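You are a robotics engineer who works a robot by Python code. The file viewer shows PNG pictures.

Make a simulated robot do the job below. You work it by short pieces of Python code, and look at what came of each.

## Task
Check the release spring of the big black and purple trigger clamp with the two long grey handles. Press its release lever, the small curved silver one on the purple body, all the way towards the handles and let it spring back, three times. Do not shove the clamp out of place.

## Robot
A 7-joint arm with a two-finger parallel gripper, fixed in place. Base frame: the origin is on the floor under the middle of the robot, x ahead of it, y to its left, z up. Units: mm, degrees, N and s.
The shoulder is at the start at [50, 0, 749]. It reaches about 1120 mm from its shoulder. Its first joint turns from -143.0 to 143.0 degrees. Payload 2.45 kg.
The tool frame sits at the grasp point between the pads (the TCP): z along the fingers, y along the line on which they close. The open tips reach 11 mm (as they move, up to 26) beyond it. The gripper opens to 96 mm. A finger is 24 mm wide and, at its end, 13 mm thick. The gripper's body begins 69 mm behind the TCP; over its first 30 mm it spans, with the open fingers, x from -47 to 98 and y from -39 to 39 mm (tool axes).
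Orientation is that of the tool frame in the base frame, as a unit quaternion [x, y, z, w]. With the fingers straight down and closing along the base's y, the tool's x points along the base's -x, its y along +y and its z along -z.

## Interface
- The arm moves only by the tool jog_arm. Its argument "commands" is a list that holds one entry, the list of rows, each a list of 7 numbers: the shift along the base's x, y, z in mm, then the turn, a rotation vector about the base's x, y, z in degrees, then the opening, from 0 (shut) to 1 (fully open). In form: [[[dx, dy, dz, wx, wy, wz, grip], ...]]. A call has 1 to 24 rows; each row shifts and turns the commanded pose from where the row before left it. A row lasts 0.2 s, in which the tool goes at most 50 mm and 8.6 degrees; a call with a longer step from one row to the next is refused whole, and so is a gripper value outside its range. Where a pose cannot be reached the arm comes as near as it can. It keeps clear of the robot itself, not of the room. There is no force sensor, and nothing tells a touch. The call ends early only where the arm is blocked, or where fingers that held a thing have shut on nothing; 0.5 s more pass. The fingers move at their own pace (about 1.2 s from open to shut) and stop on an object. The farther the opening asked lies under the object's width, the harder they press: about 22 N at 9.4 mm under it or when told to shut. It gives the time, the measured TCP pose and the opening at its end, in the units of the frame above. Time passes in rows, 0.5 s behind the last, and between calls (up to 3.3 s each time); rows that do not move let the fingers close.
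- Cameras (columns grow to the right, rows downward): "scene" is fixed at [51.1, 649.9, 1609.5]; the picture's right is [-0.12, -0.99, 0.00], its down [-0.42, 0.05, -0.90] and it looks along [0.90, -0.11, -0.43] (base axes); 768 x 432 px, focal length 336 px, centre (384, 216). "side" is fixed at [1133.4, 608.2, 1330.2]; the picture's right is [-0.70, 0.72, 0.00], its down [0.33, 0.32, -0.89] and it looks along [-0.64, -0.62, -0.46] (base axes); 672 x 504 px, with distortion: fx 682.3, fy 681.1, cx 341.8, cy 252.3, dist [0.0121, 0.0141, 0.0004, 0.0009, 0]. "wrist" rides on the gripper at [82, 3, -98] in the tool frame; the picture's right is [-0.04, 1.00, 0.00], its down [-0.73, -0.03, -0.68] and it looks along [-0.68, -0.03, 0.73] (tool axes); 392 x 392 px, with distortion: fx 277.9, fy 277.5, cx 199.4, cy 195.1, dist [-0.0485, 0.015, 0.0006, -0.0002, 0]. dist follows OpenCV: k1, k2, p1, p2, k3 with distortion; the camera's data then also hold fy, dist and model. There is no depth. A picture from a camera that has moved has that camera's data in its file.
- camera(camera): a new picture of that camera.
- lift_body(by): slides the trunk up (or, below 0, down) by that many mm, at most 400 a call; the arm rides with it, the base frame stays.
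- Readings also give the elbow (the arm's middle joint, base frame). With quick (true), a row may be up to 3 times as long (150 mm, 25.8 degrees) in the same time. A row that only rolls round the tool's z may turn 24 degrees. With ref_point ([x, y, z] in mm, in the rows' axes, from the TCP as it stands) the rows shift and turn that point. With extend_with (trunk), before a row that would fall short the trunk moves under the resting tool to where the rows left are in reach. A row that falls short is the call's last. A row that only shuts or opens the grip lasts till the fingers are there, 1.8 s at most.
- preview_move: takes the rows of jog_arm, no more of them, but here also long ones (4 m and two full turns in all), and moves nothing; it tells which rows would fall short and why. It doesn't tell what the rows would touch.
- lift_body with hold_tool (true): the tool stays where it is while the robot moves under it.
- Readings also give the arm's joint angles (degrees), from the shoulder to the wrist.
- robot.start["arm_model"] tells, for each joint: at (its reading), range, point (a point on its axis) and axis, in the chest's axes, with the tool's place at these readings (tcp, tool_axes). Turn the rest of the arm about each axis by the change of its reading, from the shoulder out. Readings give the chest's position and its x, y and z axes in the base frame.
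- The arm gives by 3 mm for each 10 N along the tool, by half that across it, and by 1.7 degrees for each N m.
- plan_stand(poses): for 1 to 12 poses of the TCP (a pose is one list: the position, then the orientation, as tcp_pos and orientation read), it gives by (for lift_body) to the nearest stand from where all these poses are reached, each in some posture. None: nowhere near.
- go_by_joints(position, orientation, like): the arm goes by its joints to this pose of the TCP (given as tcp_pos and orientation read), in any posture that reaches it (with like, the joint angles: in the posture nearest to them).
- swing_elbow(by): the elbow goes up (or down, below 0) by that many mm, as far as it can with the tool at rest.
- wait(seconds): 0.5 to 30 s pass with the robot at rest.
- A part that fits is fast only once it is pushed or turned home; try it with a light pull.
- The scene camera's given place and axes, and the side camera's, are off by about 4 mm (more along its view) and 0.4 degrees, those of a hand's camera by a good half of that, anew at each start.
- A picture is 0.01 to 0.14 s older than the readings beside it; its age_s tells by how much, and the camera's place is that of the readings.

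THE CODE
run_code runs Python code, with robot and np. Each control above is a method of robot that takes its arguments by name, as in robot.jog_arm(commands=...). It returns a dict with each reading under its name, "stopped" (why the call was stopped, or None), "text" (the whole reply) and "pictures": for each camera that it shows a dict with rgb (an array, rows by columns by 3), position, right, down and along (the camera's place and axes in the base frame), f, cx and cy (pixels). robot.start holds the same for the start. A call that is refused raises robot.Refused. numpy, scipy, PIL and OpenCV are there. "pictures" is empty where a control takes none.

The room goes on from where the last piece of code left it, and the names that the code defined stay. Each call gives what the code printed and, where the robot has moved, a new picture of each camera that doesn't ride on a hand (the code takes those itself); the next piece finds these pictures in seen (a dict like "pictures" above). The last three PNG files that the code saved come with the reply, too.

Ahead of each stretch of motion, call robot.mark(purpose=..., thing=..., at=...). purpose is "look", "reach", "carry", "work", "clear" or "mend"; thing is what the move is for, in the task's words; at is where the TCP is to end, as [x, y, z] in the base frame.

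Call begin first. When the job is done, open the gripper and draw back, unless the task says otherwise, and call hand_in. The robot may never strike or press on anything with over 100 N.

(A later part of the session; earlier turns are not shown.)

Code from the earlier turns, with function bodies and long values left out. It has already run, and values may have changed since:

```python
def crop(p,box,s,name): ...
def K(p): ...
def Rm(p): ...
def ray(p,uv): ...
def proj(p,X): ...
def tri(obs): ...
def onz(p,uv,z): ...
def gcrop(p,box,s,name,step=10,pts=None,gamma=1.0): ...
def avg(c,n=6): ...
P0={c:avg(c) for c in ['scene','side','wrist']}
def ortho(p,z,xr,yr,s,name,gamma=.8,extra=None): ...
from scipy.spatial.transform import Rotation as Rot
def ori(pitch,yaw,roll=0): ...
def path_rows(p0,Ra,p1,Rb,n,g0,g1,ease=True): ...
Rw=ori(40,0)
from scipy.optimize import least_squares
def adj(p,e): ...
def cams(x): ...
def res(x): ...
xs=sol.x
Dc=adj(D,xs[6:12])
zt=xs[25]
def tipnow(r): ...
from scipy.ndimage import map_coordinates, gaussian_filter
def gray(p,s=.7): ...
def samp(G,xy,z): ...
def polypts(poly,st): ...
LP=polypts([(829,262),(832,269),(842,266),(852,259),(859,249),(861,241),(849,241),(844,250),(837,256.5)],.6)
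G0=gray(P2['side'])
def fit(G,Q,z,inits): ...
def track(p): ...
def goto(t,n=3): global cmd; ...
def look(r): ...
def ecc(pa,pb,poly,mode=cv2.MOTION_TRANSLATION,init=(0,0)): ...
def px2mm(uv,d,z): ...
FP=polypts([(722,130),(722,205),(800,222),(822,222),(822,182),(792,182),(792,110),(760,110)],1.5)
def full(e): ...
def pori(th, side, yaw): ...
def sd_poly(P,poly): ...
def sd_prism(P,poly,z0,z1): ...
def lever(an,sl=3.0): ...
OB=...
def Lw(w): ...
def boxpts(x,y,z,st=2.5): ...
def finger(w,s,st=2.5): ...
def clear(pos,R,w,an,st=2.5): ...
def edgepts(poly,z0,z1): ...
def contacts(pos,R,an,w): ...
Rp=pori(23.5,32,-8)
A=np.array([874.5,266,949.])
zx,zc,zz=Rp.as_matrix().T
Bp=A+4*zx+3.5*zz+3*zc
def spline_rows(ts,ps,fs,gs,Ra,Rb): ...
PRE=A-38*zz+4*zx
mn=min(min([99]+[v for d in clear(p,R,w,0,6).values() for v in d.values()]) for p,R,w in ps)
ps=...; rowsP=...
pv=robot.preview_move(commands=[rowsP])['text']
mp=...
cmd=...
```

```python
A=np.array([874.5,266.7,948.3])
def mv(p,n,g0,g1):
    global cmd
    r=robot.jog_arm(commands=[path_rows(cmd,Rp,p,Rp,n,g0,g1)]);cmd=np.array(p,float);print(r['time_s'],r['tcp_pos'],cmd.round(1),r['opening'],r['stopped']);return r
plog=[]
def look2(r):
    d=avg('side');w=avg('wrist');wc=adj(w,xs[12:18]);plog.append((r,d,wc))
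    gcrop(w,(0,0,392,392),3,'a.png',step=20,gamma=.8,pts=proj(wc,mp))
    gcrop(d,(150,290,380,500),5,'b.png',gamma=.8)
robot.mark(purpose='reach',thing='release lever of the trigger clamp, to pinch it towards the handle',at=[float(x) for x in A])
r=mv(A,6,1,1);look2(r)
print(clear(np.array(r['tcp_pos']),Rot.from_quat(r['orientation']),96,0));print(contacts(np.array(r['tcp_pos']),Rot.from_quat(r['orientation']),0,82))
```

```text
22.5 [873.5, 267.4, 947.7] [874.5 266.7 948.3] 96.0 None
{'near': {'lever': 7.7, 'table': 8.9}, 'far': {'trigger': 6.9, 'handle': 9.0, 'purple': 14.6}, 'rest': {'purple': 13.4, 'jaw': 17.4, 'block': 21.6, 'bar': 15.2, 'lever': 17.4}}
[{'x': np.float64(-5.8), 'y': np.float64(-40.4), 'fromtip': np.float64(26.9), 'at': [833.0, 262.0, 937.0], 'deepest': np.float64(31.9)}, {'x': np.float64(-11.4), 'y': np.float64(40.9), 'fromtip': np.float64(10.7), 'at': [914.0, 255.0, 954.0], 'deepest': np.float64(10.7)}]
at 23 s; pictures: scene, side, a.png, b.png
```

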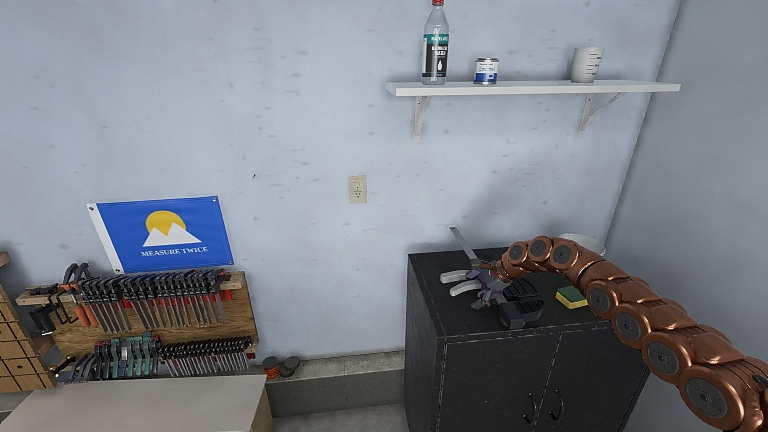

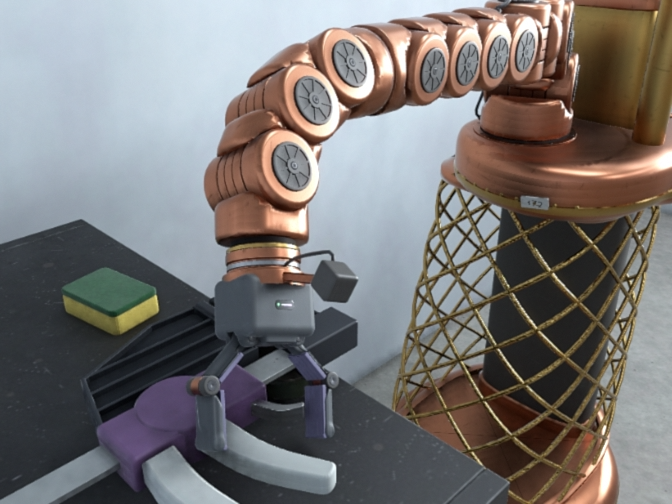

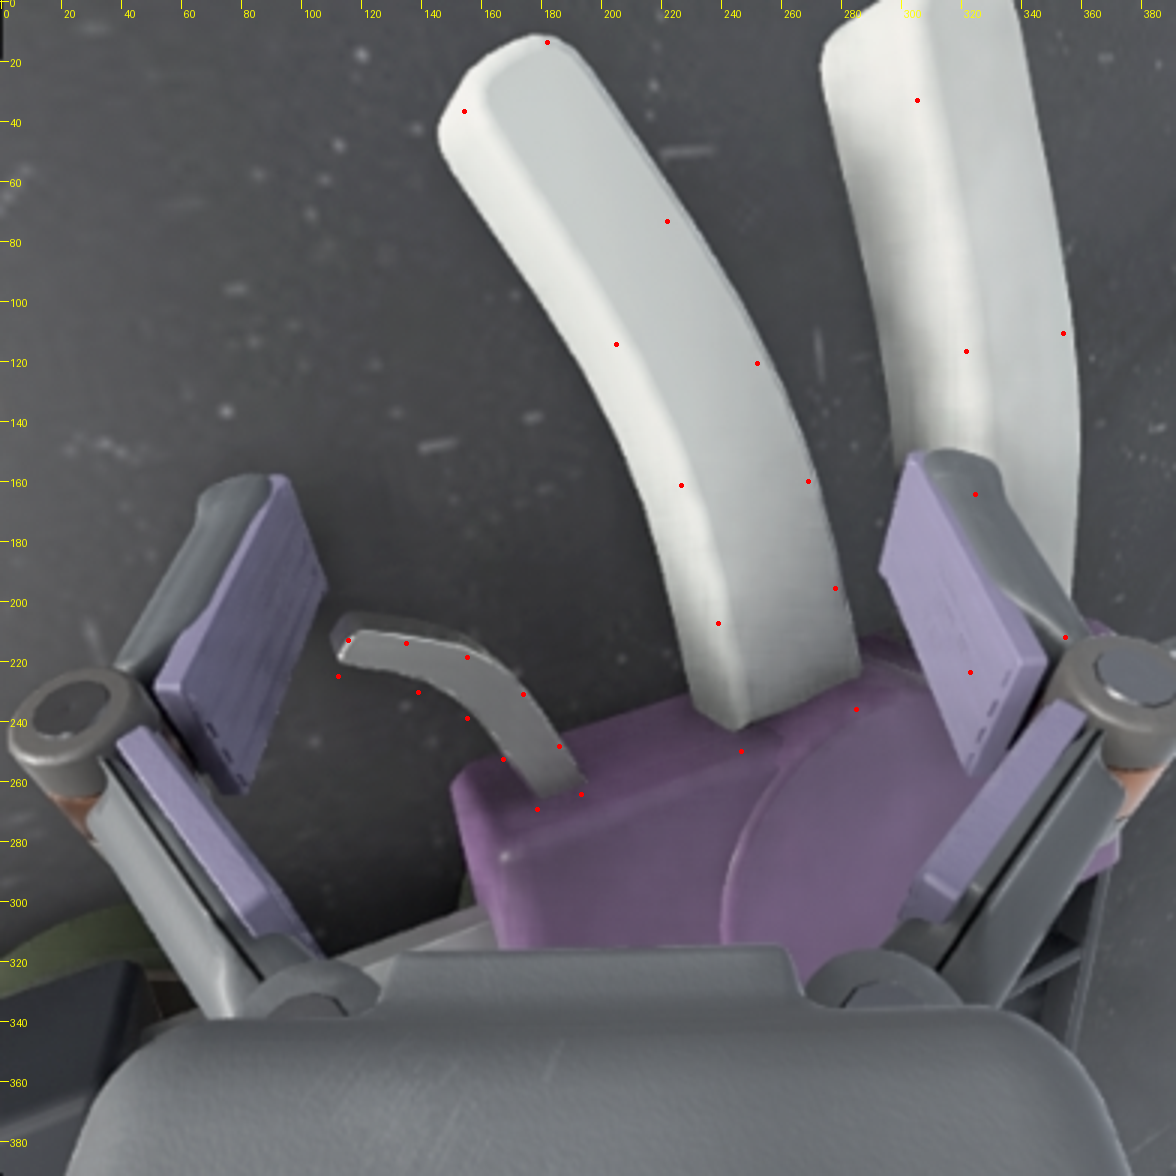

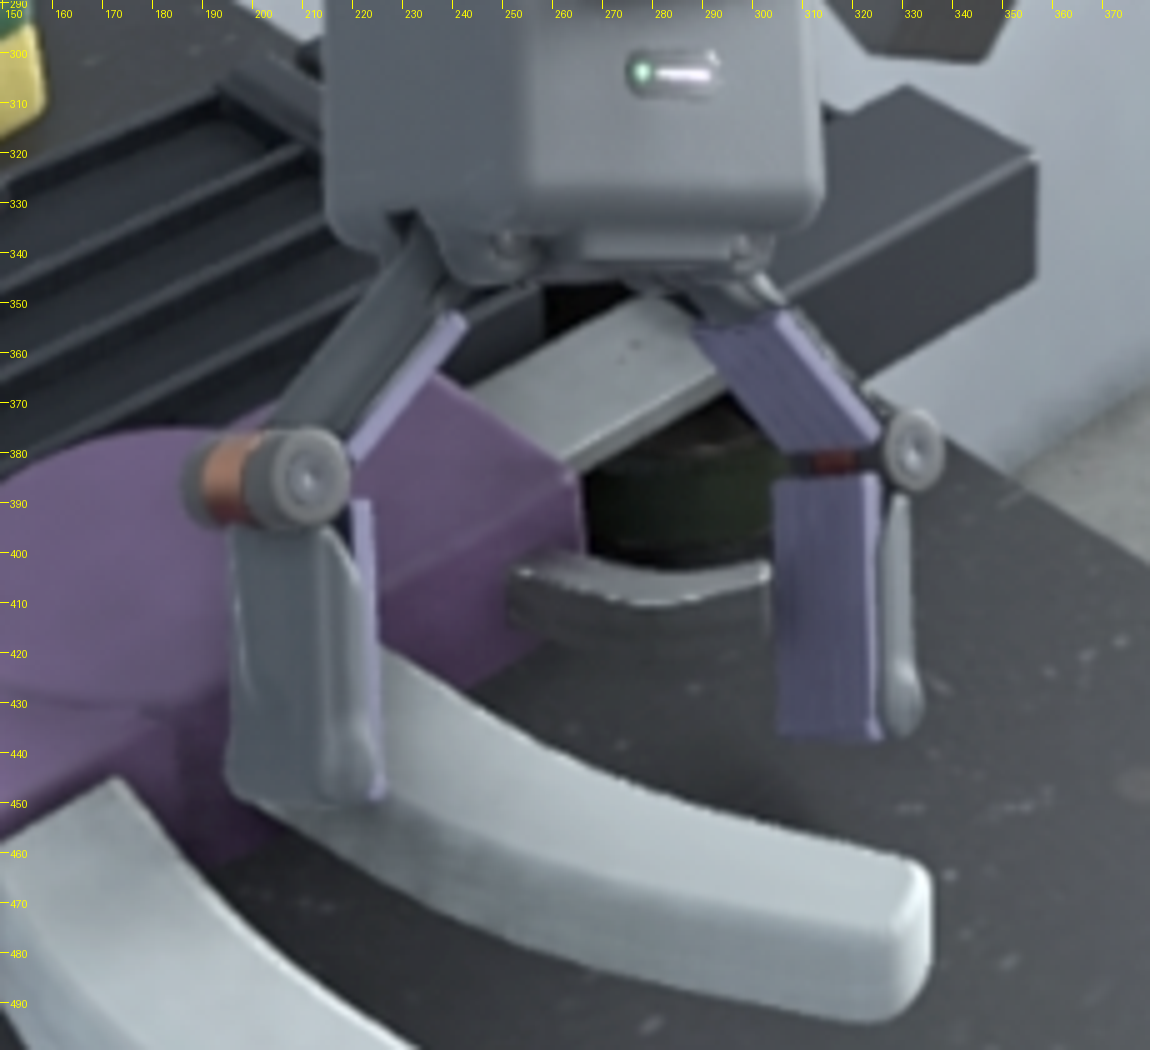

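```python
def seq(keys):
    global cmd
    rows=[]
    for x_,c_,z_,w_ in keys:
        p=A+x_*zx+c_*zc+z_*zz;rows.append([*map(float,p-cmd),0,0,0,float(w_/96)]);cmd=p
    r=robot.jog_arm(commands=[rows]);d=np.array(r['tcp_pos'])-A
    print(r['time_s'],'read x,c,z',np.array([d@zx,d@zc,d@zz]).round(1),'asked',keys[-1],'opening',r['opening'],r['stopped']);return r
# trackers for the pinch view
BP2=np.r_[polypts([(925,225),(925,310),(985,262),(985,165),(945,165)],1.5)]
TP=polypts([(875,300),(855,335),(885,358),(915,322),(905,305)],1.5)
FP2=polypts([(712,195),(712,243),(790,243),(822,226),(822,205),(760,205)],1.5)
def fitg(Ga,pa,Gb,pb,Q,z,inits):
    def sm(G,p,xy):
        uv=proj(p,np.c_[xy,np.full(len(xy),z)]);return map_coordinates(G,[uv[:,1],uv[:,0]],order=3,prefilter=False,mode='nearest')
    c=Q.mean(0);t=sm(Ga,pa,Q);t=(t-t.mean())/t.std()
    def f(x):
        x=x-100;a=np.radians(x[2]);M=np.array([[np.cos(a),-np.sin(a)],[np.sin(a),np.cos(a)]])
        v=sm(Gb,pb,(Q-c)@M.T+c+x[:2]);return (v-v.mean())/v.std()-t
    b=min((least_squares(f,np.array(i,float)+100,diff_step=1e-4) for i in inits),key=lambda s:s.cost);return (b.x-100).round(2),round(2*b.cost/len(Q),3)
def linits(Q):
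    c=Q.mean(0);o=[]
    for an in (0,-7,-14,-21,-28):
        a=np.radians(an);M=np.array([[np.cos(a),-np.sin(a)],[np.sin(a),np.cos(a)]]);pv=np.array([859.5,227])
        for s in (-3,0,3): o.append([*(M@(c-pv)+pv-c+[s,0]),an])
    return o
def track2():
    r,d,wc=plog[-1];G=gray(d)
    print('side vs start: body',fitg(G0,Dc,G,Dc,BP2,956,[[3,0,0]]),'trigger',fitg(G0,Dc,G,Dc,TP,954,[[3,0,0]]),'fixed',fitg(gray(P0['side']),Dc,G,Dc,FP2,955,[[0,0,0]]),'lever',fitg(G0,Dc,G,Dc,LP,zt,linits(LP)))
    w0=plog[0][2];Ga,Gb=gray(w0),gray(wc);LQ=LP+[3,.5]
    print('wrist: trigger',fitg(Ga,w0,Gb,wc,polypts([(880,245),(872,290),(855,335),(885,348),(912,295),(900,245)],1.5),954,[[0,0,0]]),'lever',fitg(Ga,w0,Gb,wc,LQ,zt,linits(LQ)))
    ortho(wc,zt,(810,930),(210,300),9,'c.png',extra=[np.r_[lever(a),lever(a)[:1]] for a in (0,14.5)])
track2()
robot.mark(purpose='work',thing='release lever of the trigger clamp',at=[float(x) for x in A+2.6*zx+8*zc+4.8*zz])
K1=[(0,1.5,0,90),(0.1,4,.5,86),(.8,6,2,82),(1.8,7.3,3.6,78.5),(2.6,8,4.8,75)]
r=seq(K1);look2(r);track2()
```

```text
side vs start: body (array([ 3.44, -0.13,  0.12]), np.float64(0.032)) trigger (array([3.4 , 0.15, 0.05]), np.float64(0.006)) fixed (array([ 0.41,  0.42, -1.05]), np.float64(0.282)) lever (array([2.8 , 1.28, 1.27]), np.float64(0.067))
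wrist: trigger (array([0., 0., 0.]), np.float64(0.0)) lever (array([0., 0., 0.]), np.float64(0.0))
24.0 read x,c,z [6.1 5.8 3.4] asked (2.6, 8, 4.8, 75) opening 77.1 None
side vs start: body (array([ 3.89, -0.38,  0.27]), np.float64(0.056)) trigger (array([ 3.31, -0.13, -0.25]), np.float64(0.009)) fixed (array([ 1.4 , -0.45, -4.38]), np.float64(0.348)) lever (array([  9.56,   2.92, -12.53]), np.float64(0.053))
wrist: trigger (array([-0.29, -0.56,  0.38]), np.float64(0.046)) lever (array([  5.39,   1.38, -14.15]), np.float64(0.073))
at 24 s; pictures: scene, side, a.png, b.png, c.png
```

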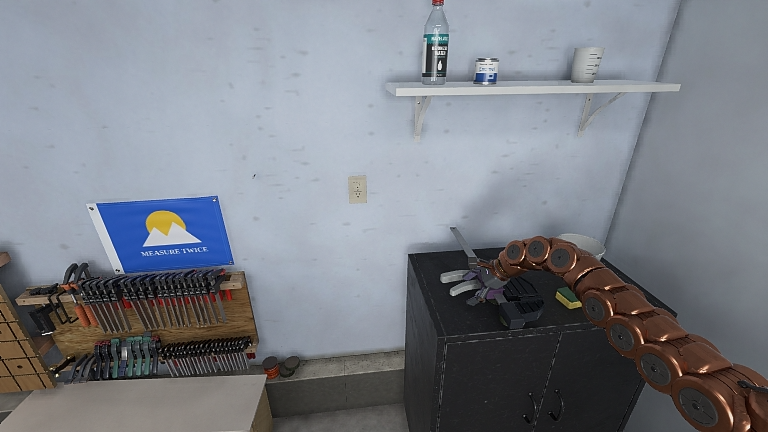

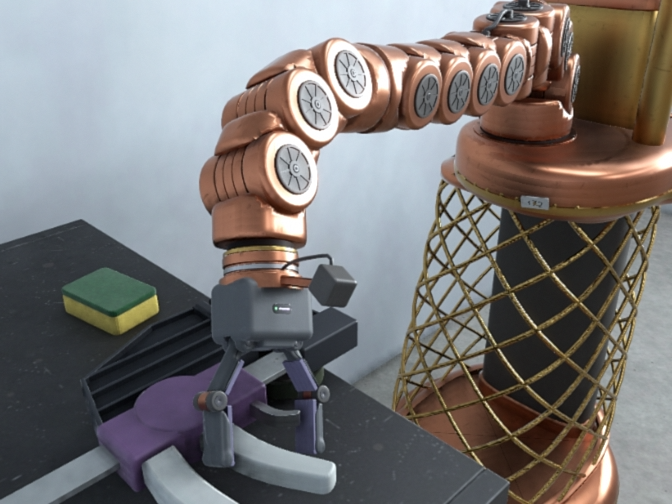

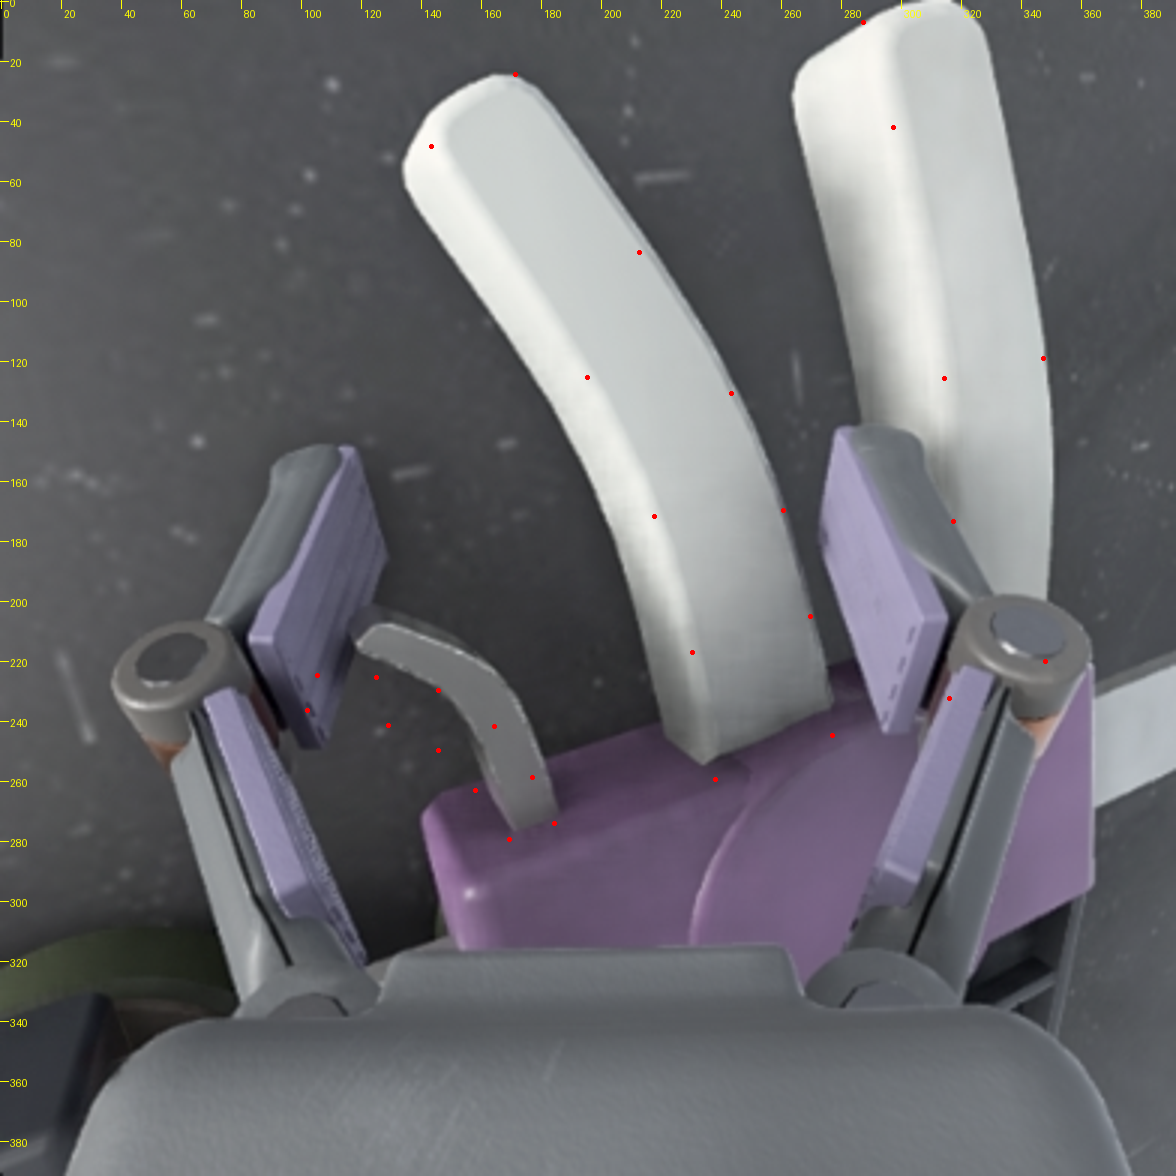

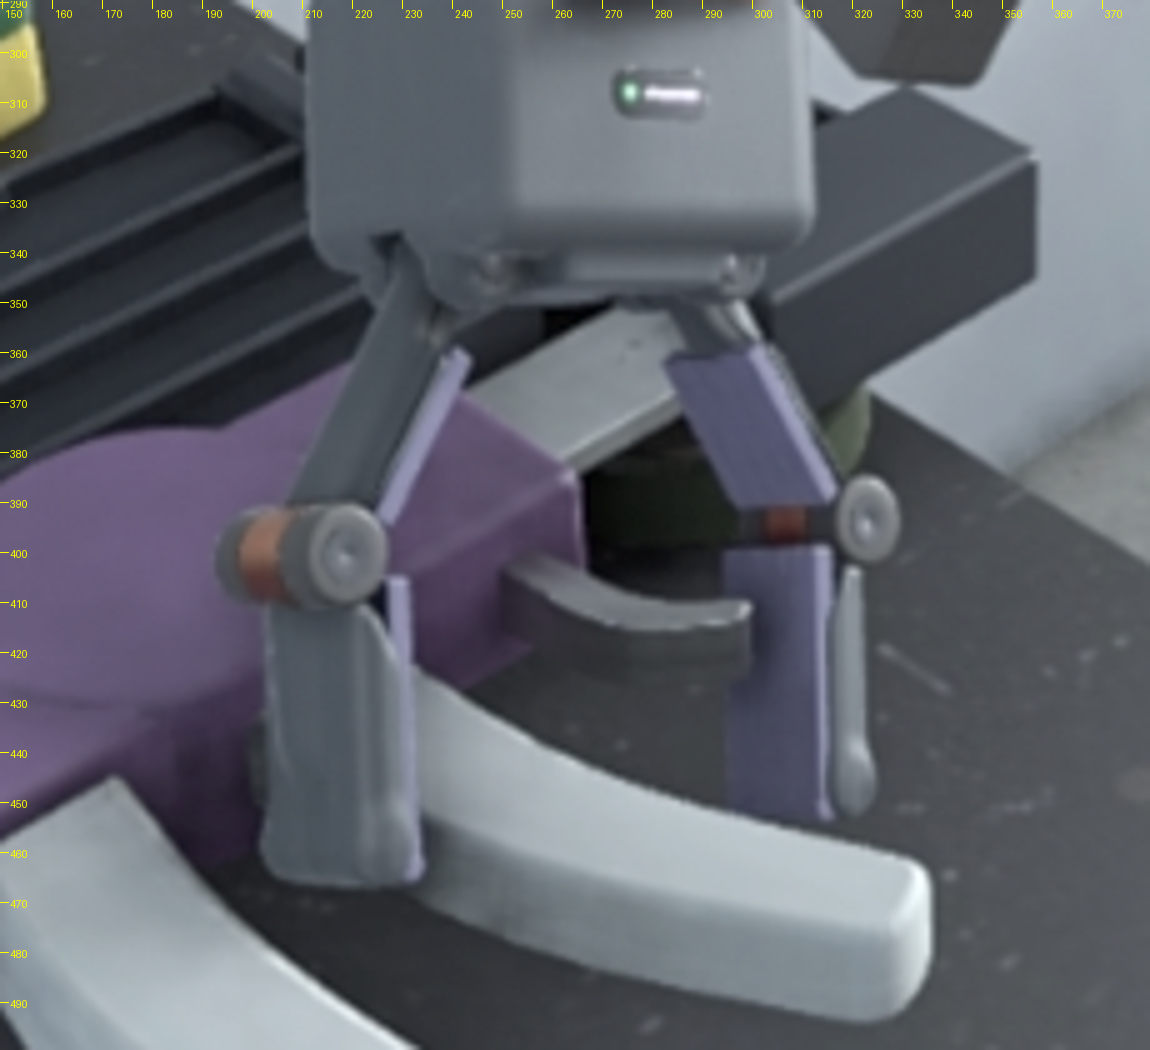

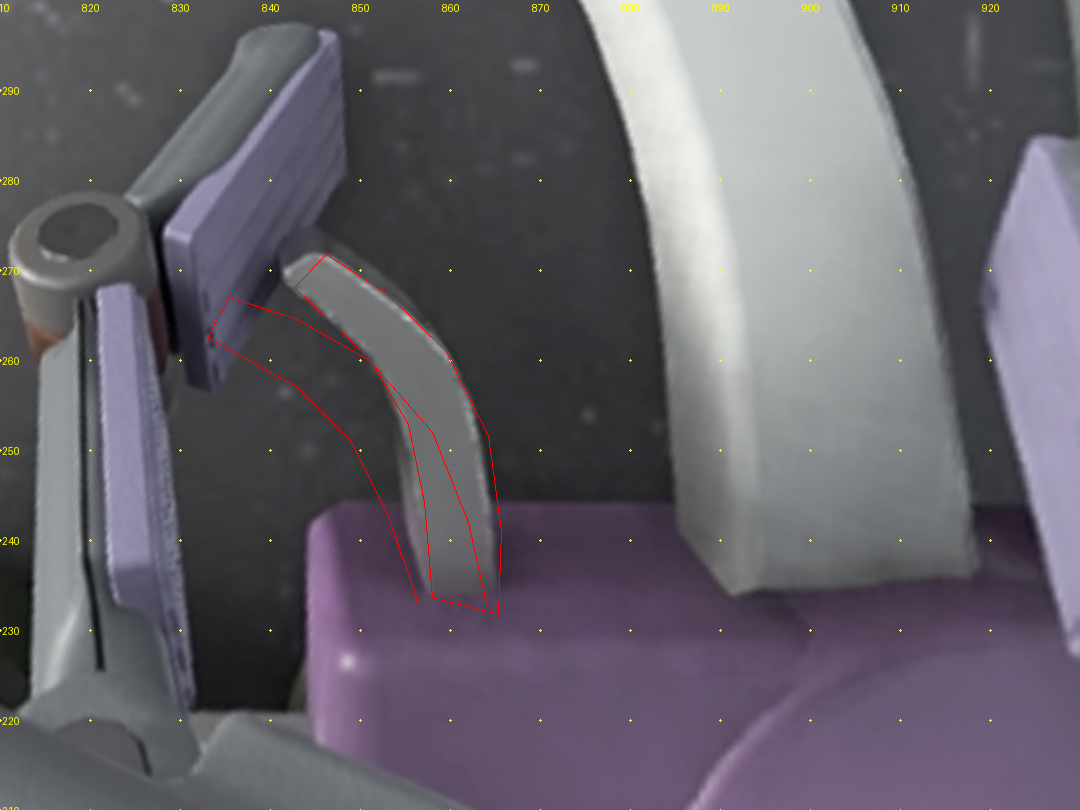

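```python
robot.mark(purpose='work',thing='release lever of the trigger clamp',at=[float(x) for x in A+3.2*zx+5*zc+4.8*zz])
K2=[(2.8,7,4.8,71),(3,6,4.8,67),(3.1,5.4,4.8,62),(3.2,5,4.8,54)]
r=seq(K2);look2(r);track2()
```

```text
25.8 read x,c,z [3.6 4.7 4. ] asked (3.2, 5, 4.8, 54) opening 74.4 None
side vs start: body (array([ 5.42, -0.48, -0.19]), np.float64(0.041)) trigger (array([ 5.7 ,  0.4 , -0.74]), np.float64(0.009)) fixed (array([ 1.99,  0.09, -5.72]), np.float64(0.343)) lever (array([ 11.94,   3.49, -13.42]), np.float64(0.081))
wrist: trigger (array([ 1.86, -0.47,  0.21]), np.float64(0.054)) lever (array([  8.22,   2.46, -15.62]), np.float64(0.094))
at 26 s; pictures: scene, side, a.png, b.png, c.png
```

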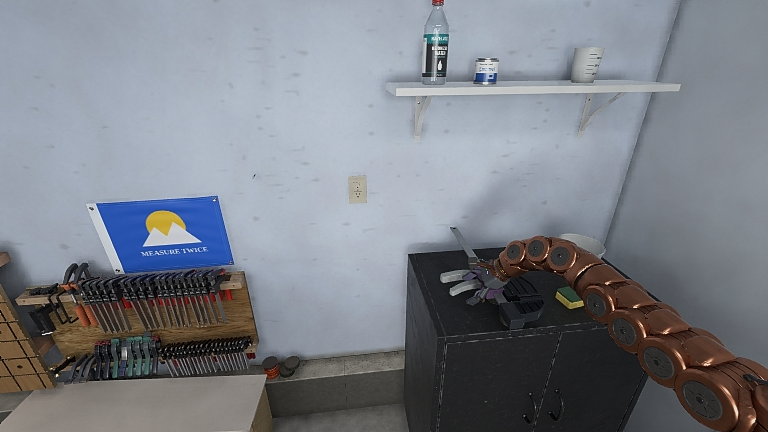

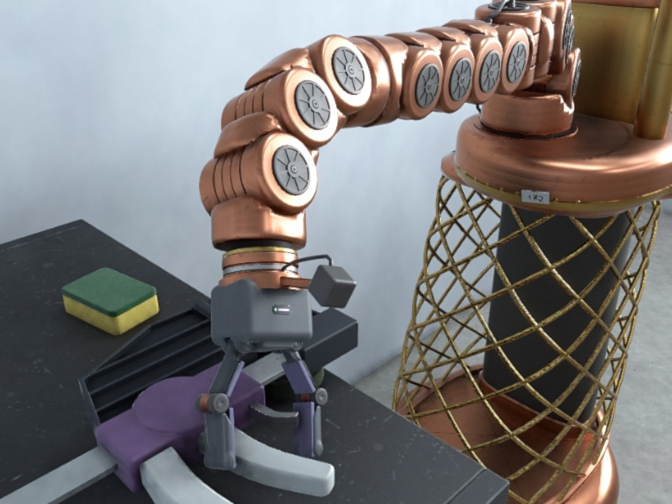

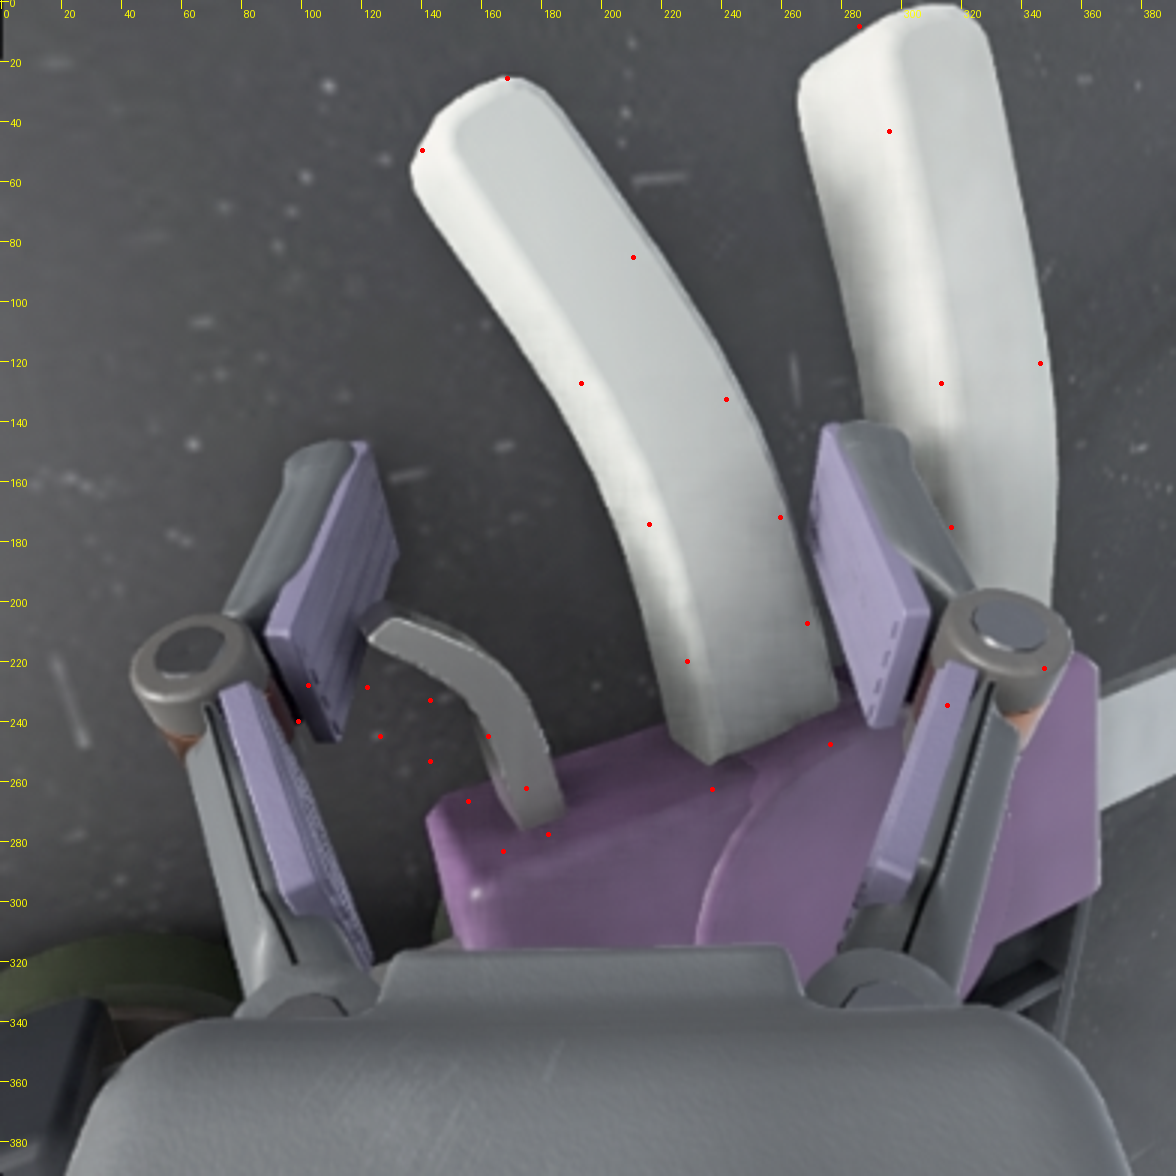

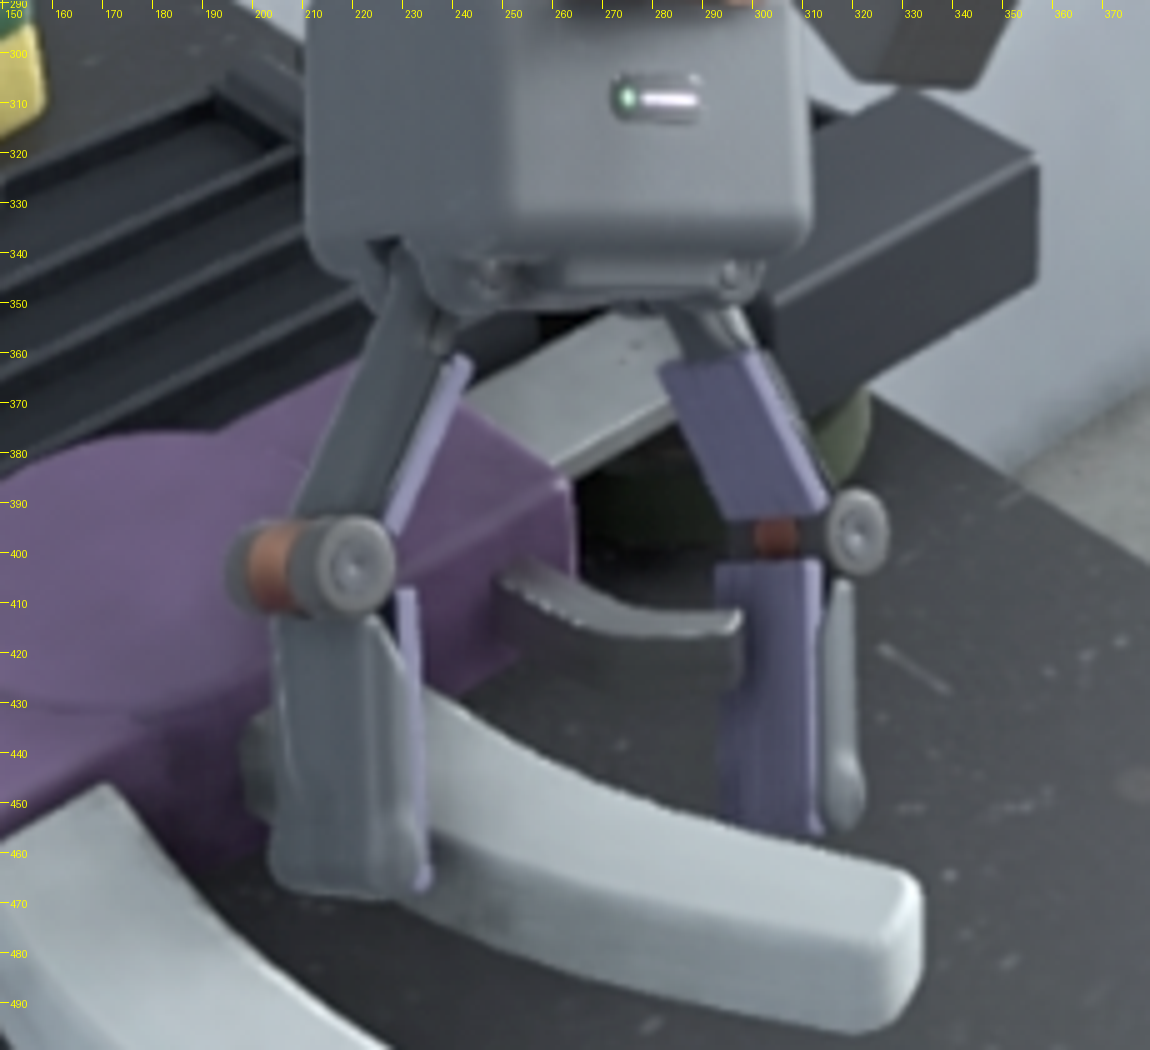

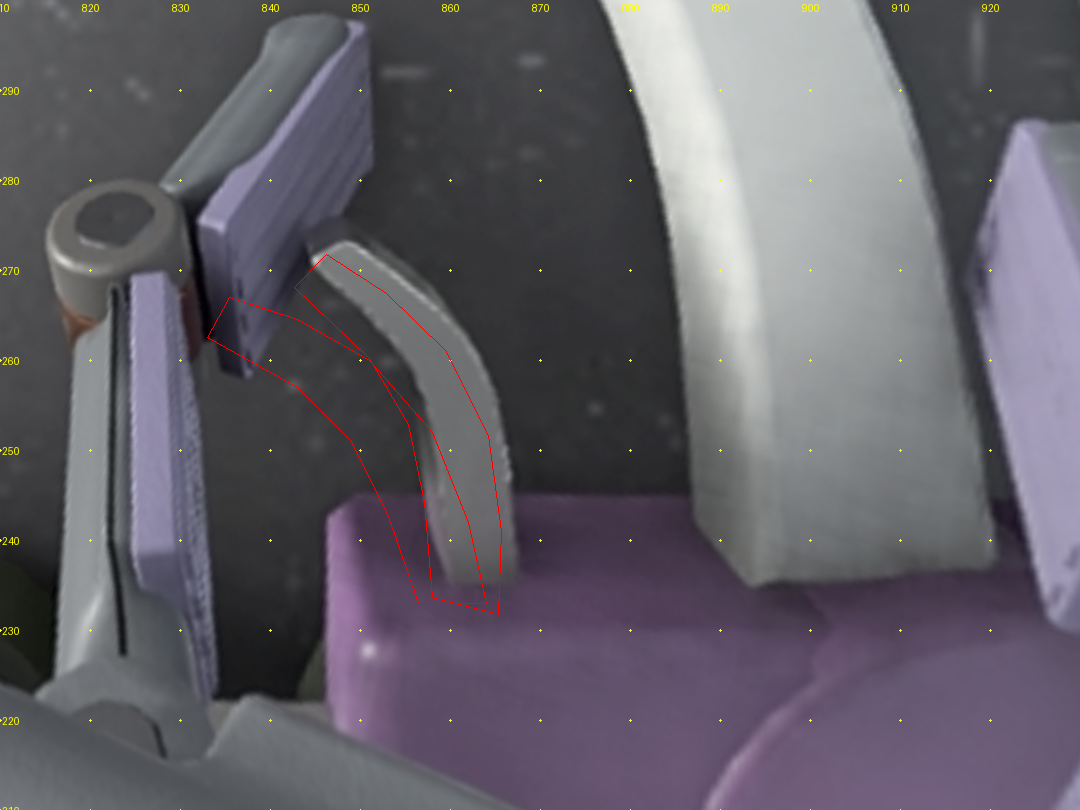

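```python
print(r['text'])
tgt=cmd+[-7,-.3,0]
robot.mark(purpose='mend',thing='purple body of the trigger clamp, back to its place on the bar',at=[float(x) for x in tgt])
r=mv(tgt,3,54/96,54/96);look2(r);track2()
```

```text
time_s: 25.8
tcp_pos: [880.1, 271.2, 948.8]
orientation: [0.673, 0.661, 0.332, -0.029]
opening: 74.4
joint angles: [-21.3, 30.8, 7.5, -2.5, 27.9, 23.1, 94.2]
elbow: [552.2, 106.8, 1151.9]
joints allow a turn about the tool's z of: [70.0, -270.0]
trunk travel left (down, up): [-624.0, 16.0]
chest position: [-0.6, -0.0, 1057.3]
chest axes: [[1.0, 0.0, 0.0001], [0.0, 1.0, -0.0002], [-0.0001, 0.0002, 1.0]]
26.6 [875.1, 271.6, 950.0] [873.7 270.8 948.1] 74.4 None
side vs start: body (array([0.78, 0.44, 1.27]), np.float64(0.034)) trigger (array([-1.35, -0.53,  0.4 ]), np.float64(0.01)) fixed (array([-2.33, -3.4 , -4.59]), np.float64(0.301)) lever (array([  6.39,   2.22, -11.66]), np.float64(0.044))
wrist: trigger (array([-5.3 , -0.02,  1.53]), np.float64(0.045)) lever (array([  1.9 ,   1.89, -13.81]), np.float64(0.062))
at 27 s; pictures: scene, side, a.png, b.png, c.png
```

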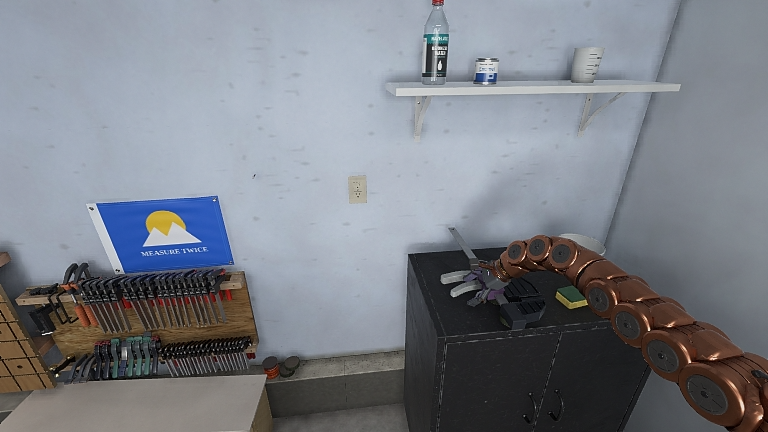

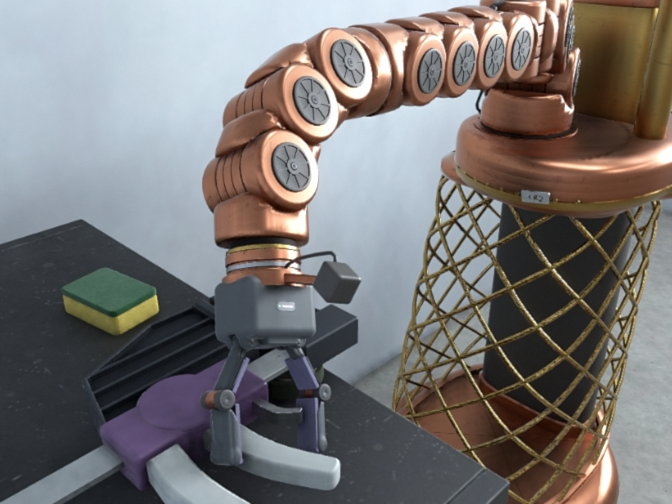

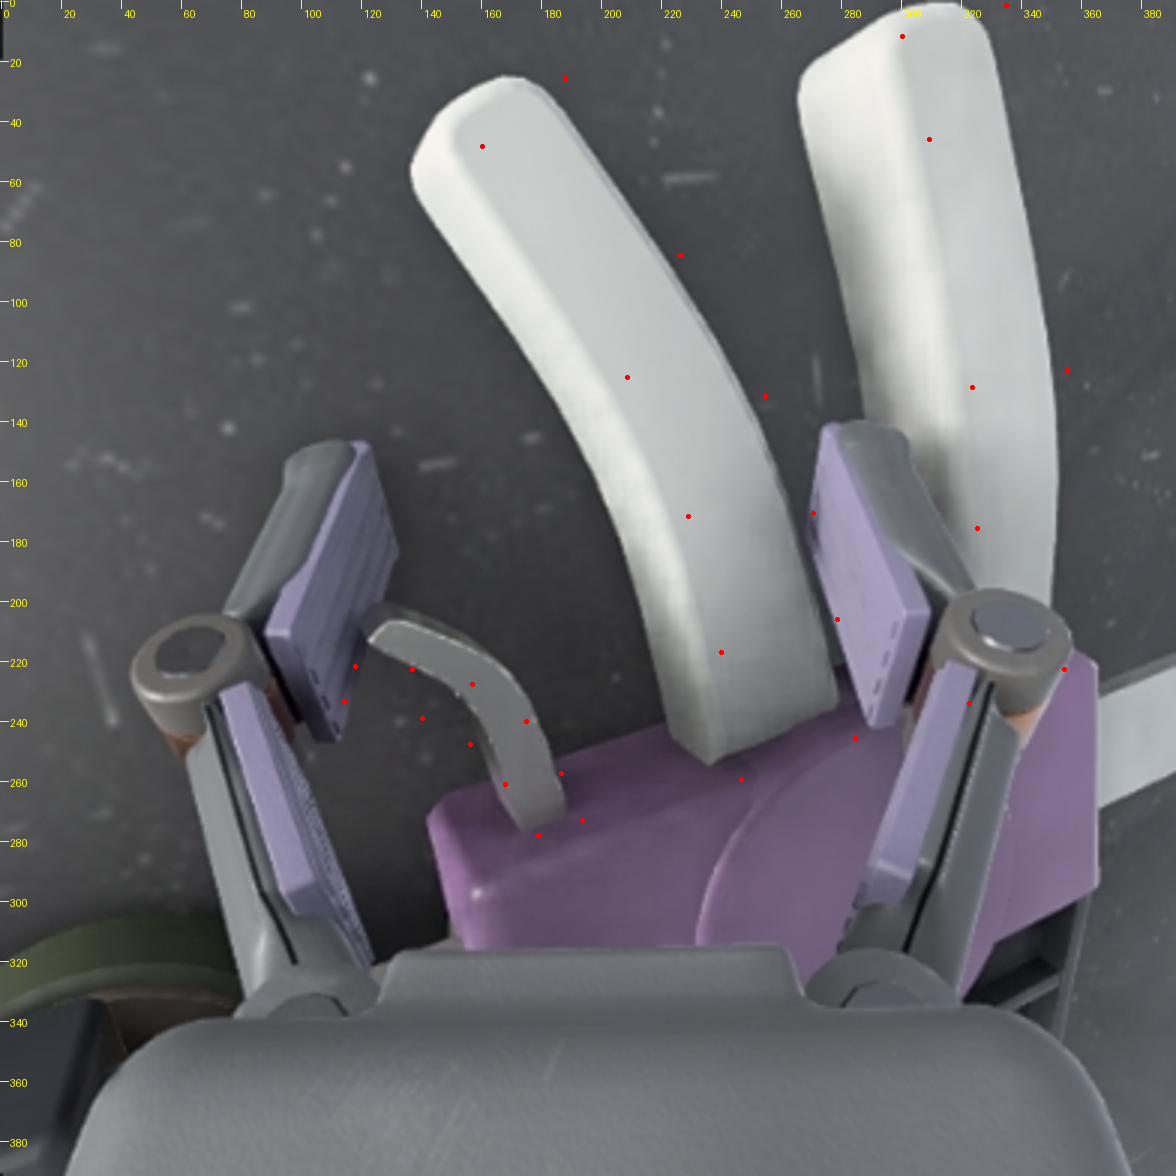

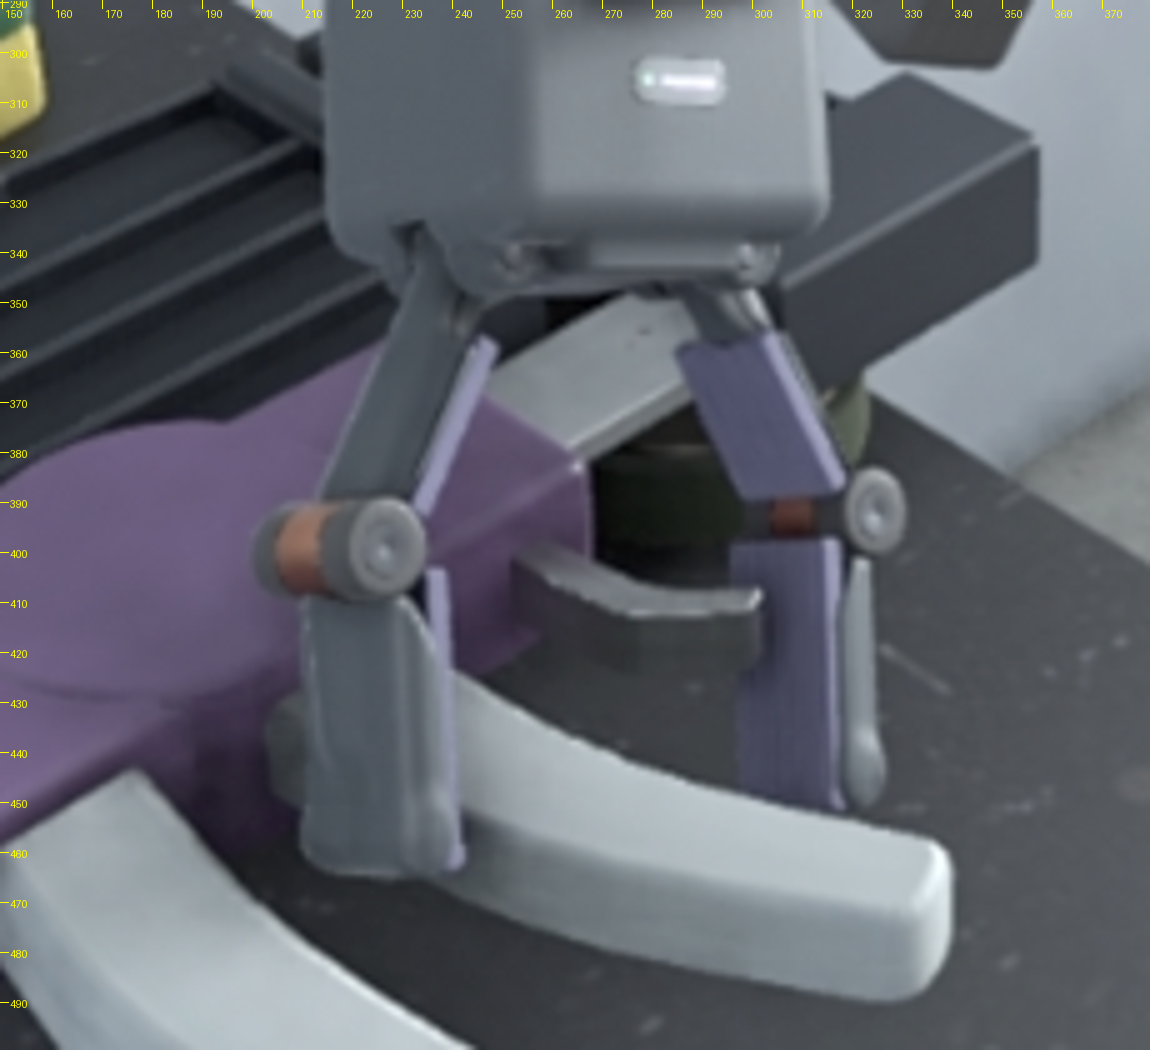

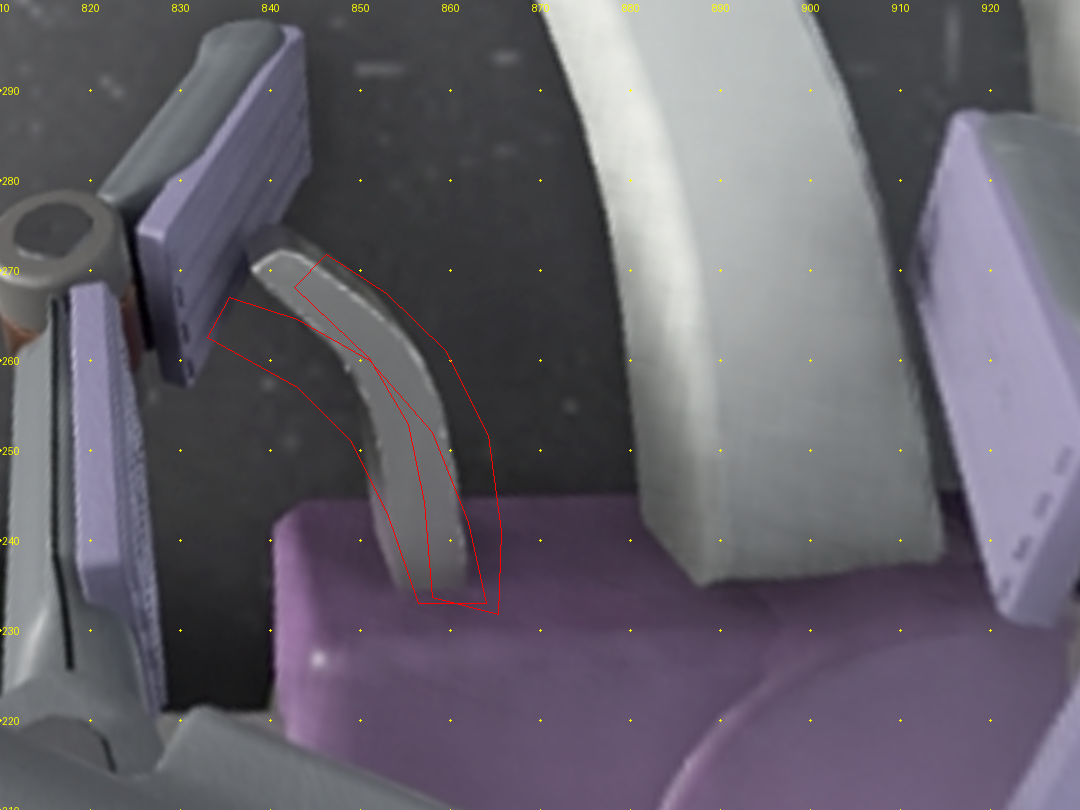

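```python
A2=np.array([871.5,266.7,948.3]);dl=A2-cmd
robot.mark(purpose='clear',thing='release lever of the trigger clamp (let it spring back)',at=[float(x) for x in A2])
rows=[[*map(float,dl*f),0,0,0,w/96] for f,w in ((0,72),(.25,79),(.4,85),(.3,91),(.05,96))]
r=robot.jog_arm(commands=[rows]);cmd=A2.copy();print(r['text'])
look2(r);track2()
OUT=A2-75*zz+np.array([-20,10,35])
rowsO,ps=spline_rows([0,4,9],[cmd,cmd-38*zz+3*zx,OUT],[0,0,0],[1,1,1],Rp,Rp)
pv=robot.preview_move(commands=[rowsO])['text'];print(pv)
print([min([99]+[v for d in clear(p+[3,0,0],R,w,0,5).values() for v in d.values()]) for p,R,w in ps])
if r['opening']>94 and 'every row' in pv:
    robot.mark(purpose='clear',thing='trigger clamp',at=[float(x) for x in OUT])
    r=robot.jog_arm(commands=[rowsO]);cmd=OUT.copy();print(r['text'])
    d=avg('side');track(d);print('fixed jaw',fit(gray(d),FP,955,[[0,0,0],[-2,-2,1]]))
    df=(d['rgb'].astype(float)-P0['side']['rgb'])*2+128
    crop({'rgb':df.clip(0,255).astype(np.uint8)},(0,240,400,504),3,'c.png');gcrop(d,(40,250,400,504),3,'b.png',step=20,gamma=.8)
```

```text
time_s: 28.0
tcp_pos: [872.4, 265.8, 948.8]
orientation: [0.674, 0.66, 0.332, -0.029]
opening: 95.6
joint angles: [-23.6, 28.3, 9.1, 1.6, 28.0, 20.6, 88.7]
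elbow: [541.3, 105.7, 1180.1]
joints allow a turn about the tool's z of: [80.0, -280.0]
trunk travel left (down, up): [-633.0, 7.0]
chest position: [-0.4, -0.0, 1057.2]
chest axes: [[1.0, -0.0001, -0.0001], [0.0001, 1.0, -0.0002], [0.0001, 0.0002, 1.0]]
side vs start: body (array([ 0.94, -0.92,  0.38]), np.float64(0.031)) trigger (array([ 0.39, -0.9 ,  0.1 ]), np.float64(0.005)) fixed (array([-3.69, -1.18, -1.  ]), np.float64(0.275)) lever (array([ 0.31, -0.42,  0.58]), np.float64(0.045))
wrist: trigger (array([-4.08, -1.99,  0.31]), np.float64(0.001)) lever (array([-3.75, -2.07,  0.36]), np.float64(0.019))
every row is in reach
[6.4, 6.6, 6.2, 8.4, 13.4, 21.3, 99, 99, 99, 99]
time_s: 30.3
tcp_pos: [821.0, 240.3, 1040.1]
orientation: [0.673, 0.66, 0.331, -0.028]
opening: 95.6
joint angles: [-23.3, 20.4, 10.2, 9.0, 21.5, 18.3, 85.8]
elbow: [496.3, 76.7, 1296.9]
joints allow a turn about the tool's z of: [80.0, -260.0]
trunk travel left (down, up): [-625.0, 15.0]
chest position: [-0.6, 0.3, 1049.7]
chest axes: [[1.0, 0.0, -0.0001], [0.0, 1.0, -0.0002], [0.0001, 0.0002, 1.0]]
body [ 0.38 -0.88  0.01] 0.02 | lever [ 0.3  -0.72  0.52] 0.008 tip [830.22 262.14] pivot None
fixed jaw (array([-4.2030838, -0.794488 , -0.1784625]), array([766.33395362, 169.70498139]), np.float64(0.013680794620490482))
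at 30 s; pictures: scene, side, a.png, c.png, b.png
```

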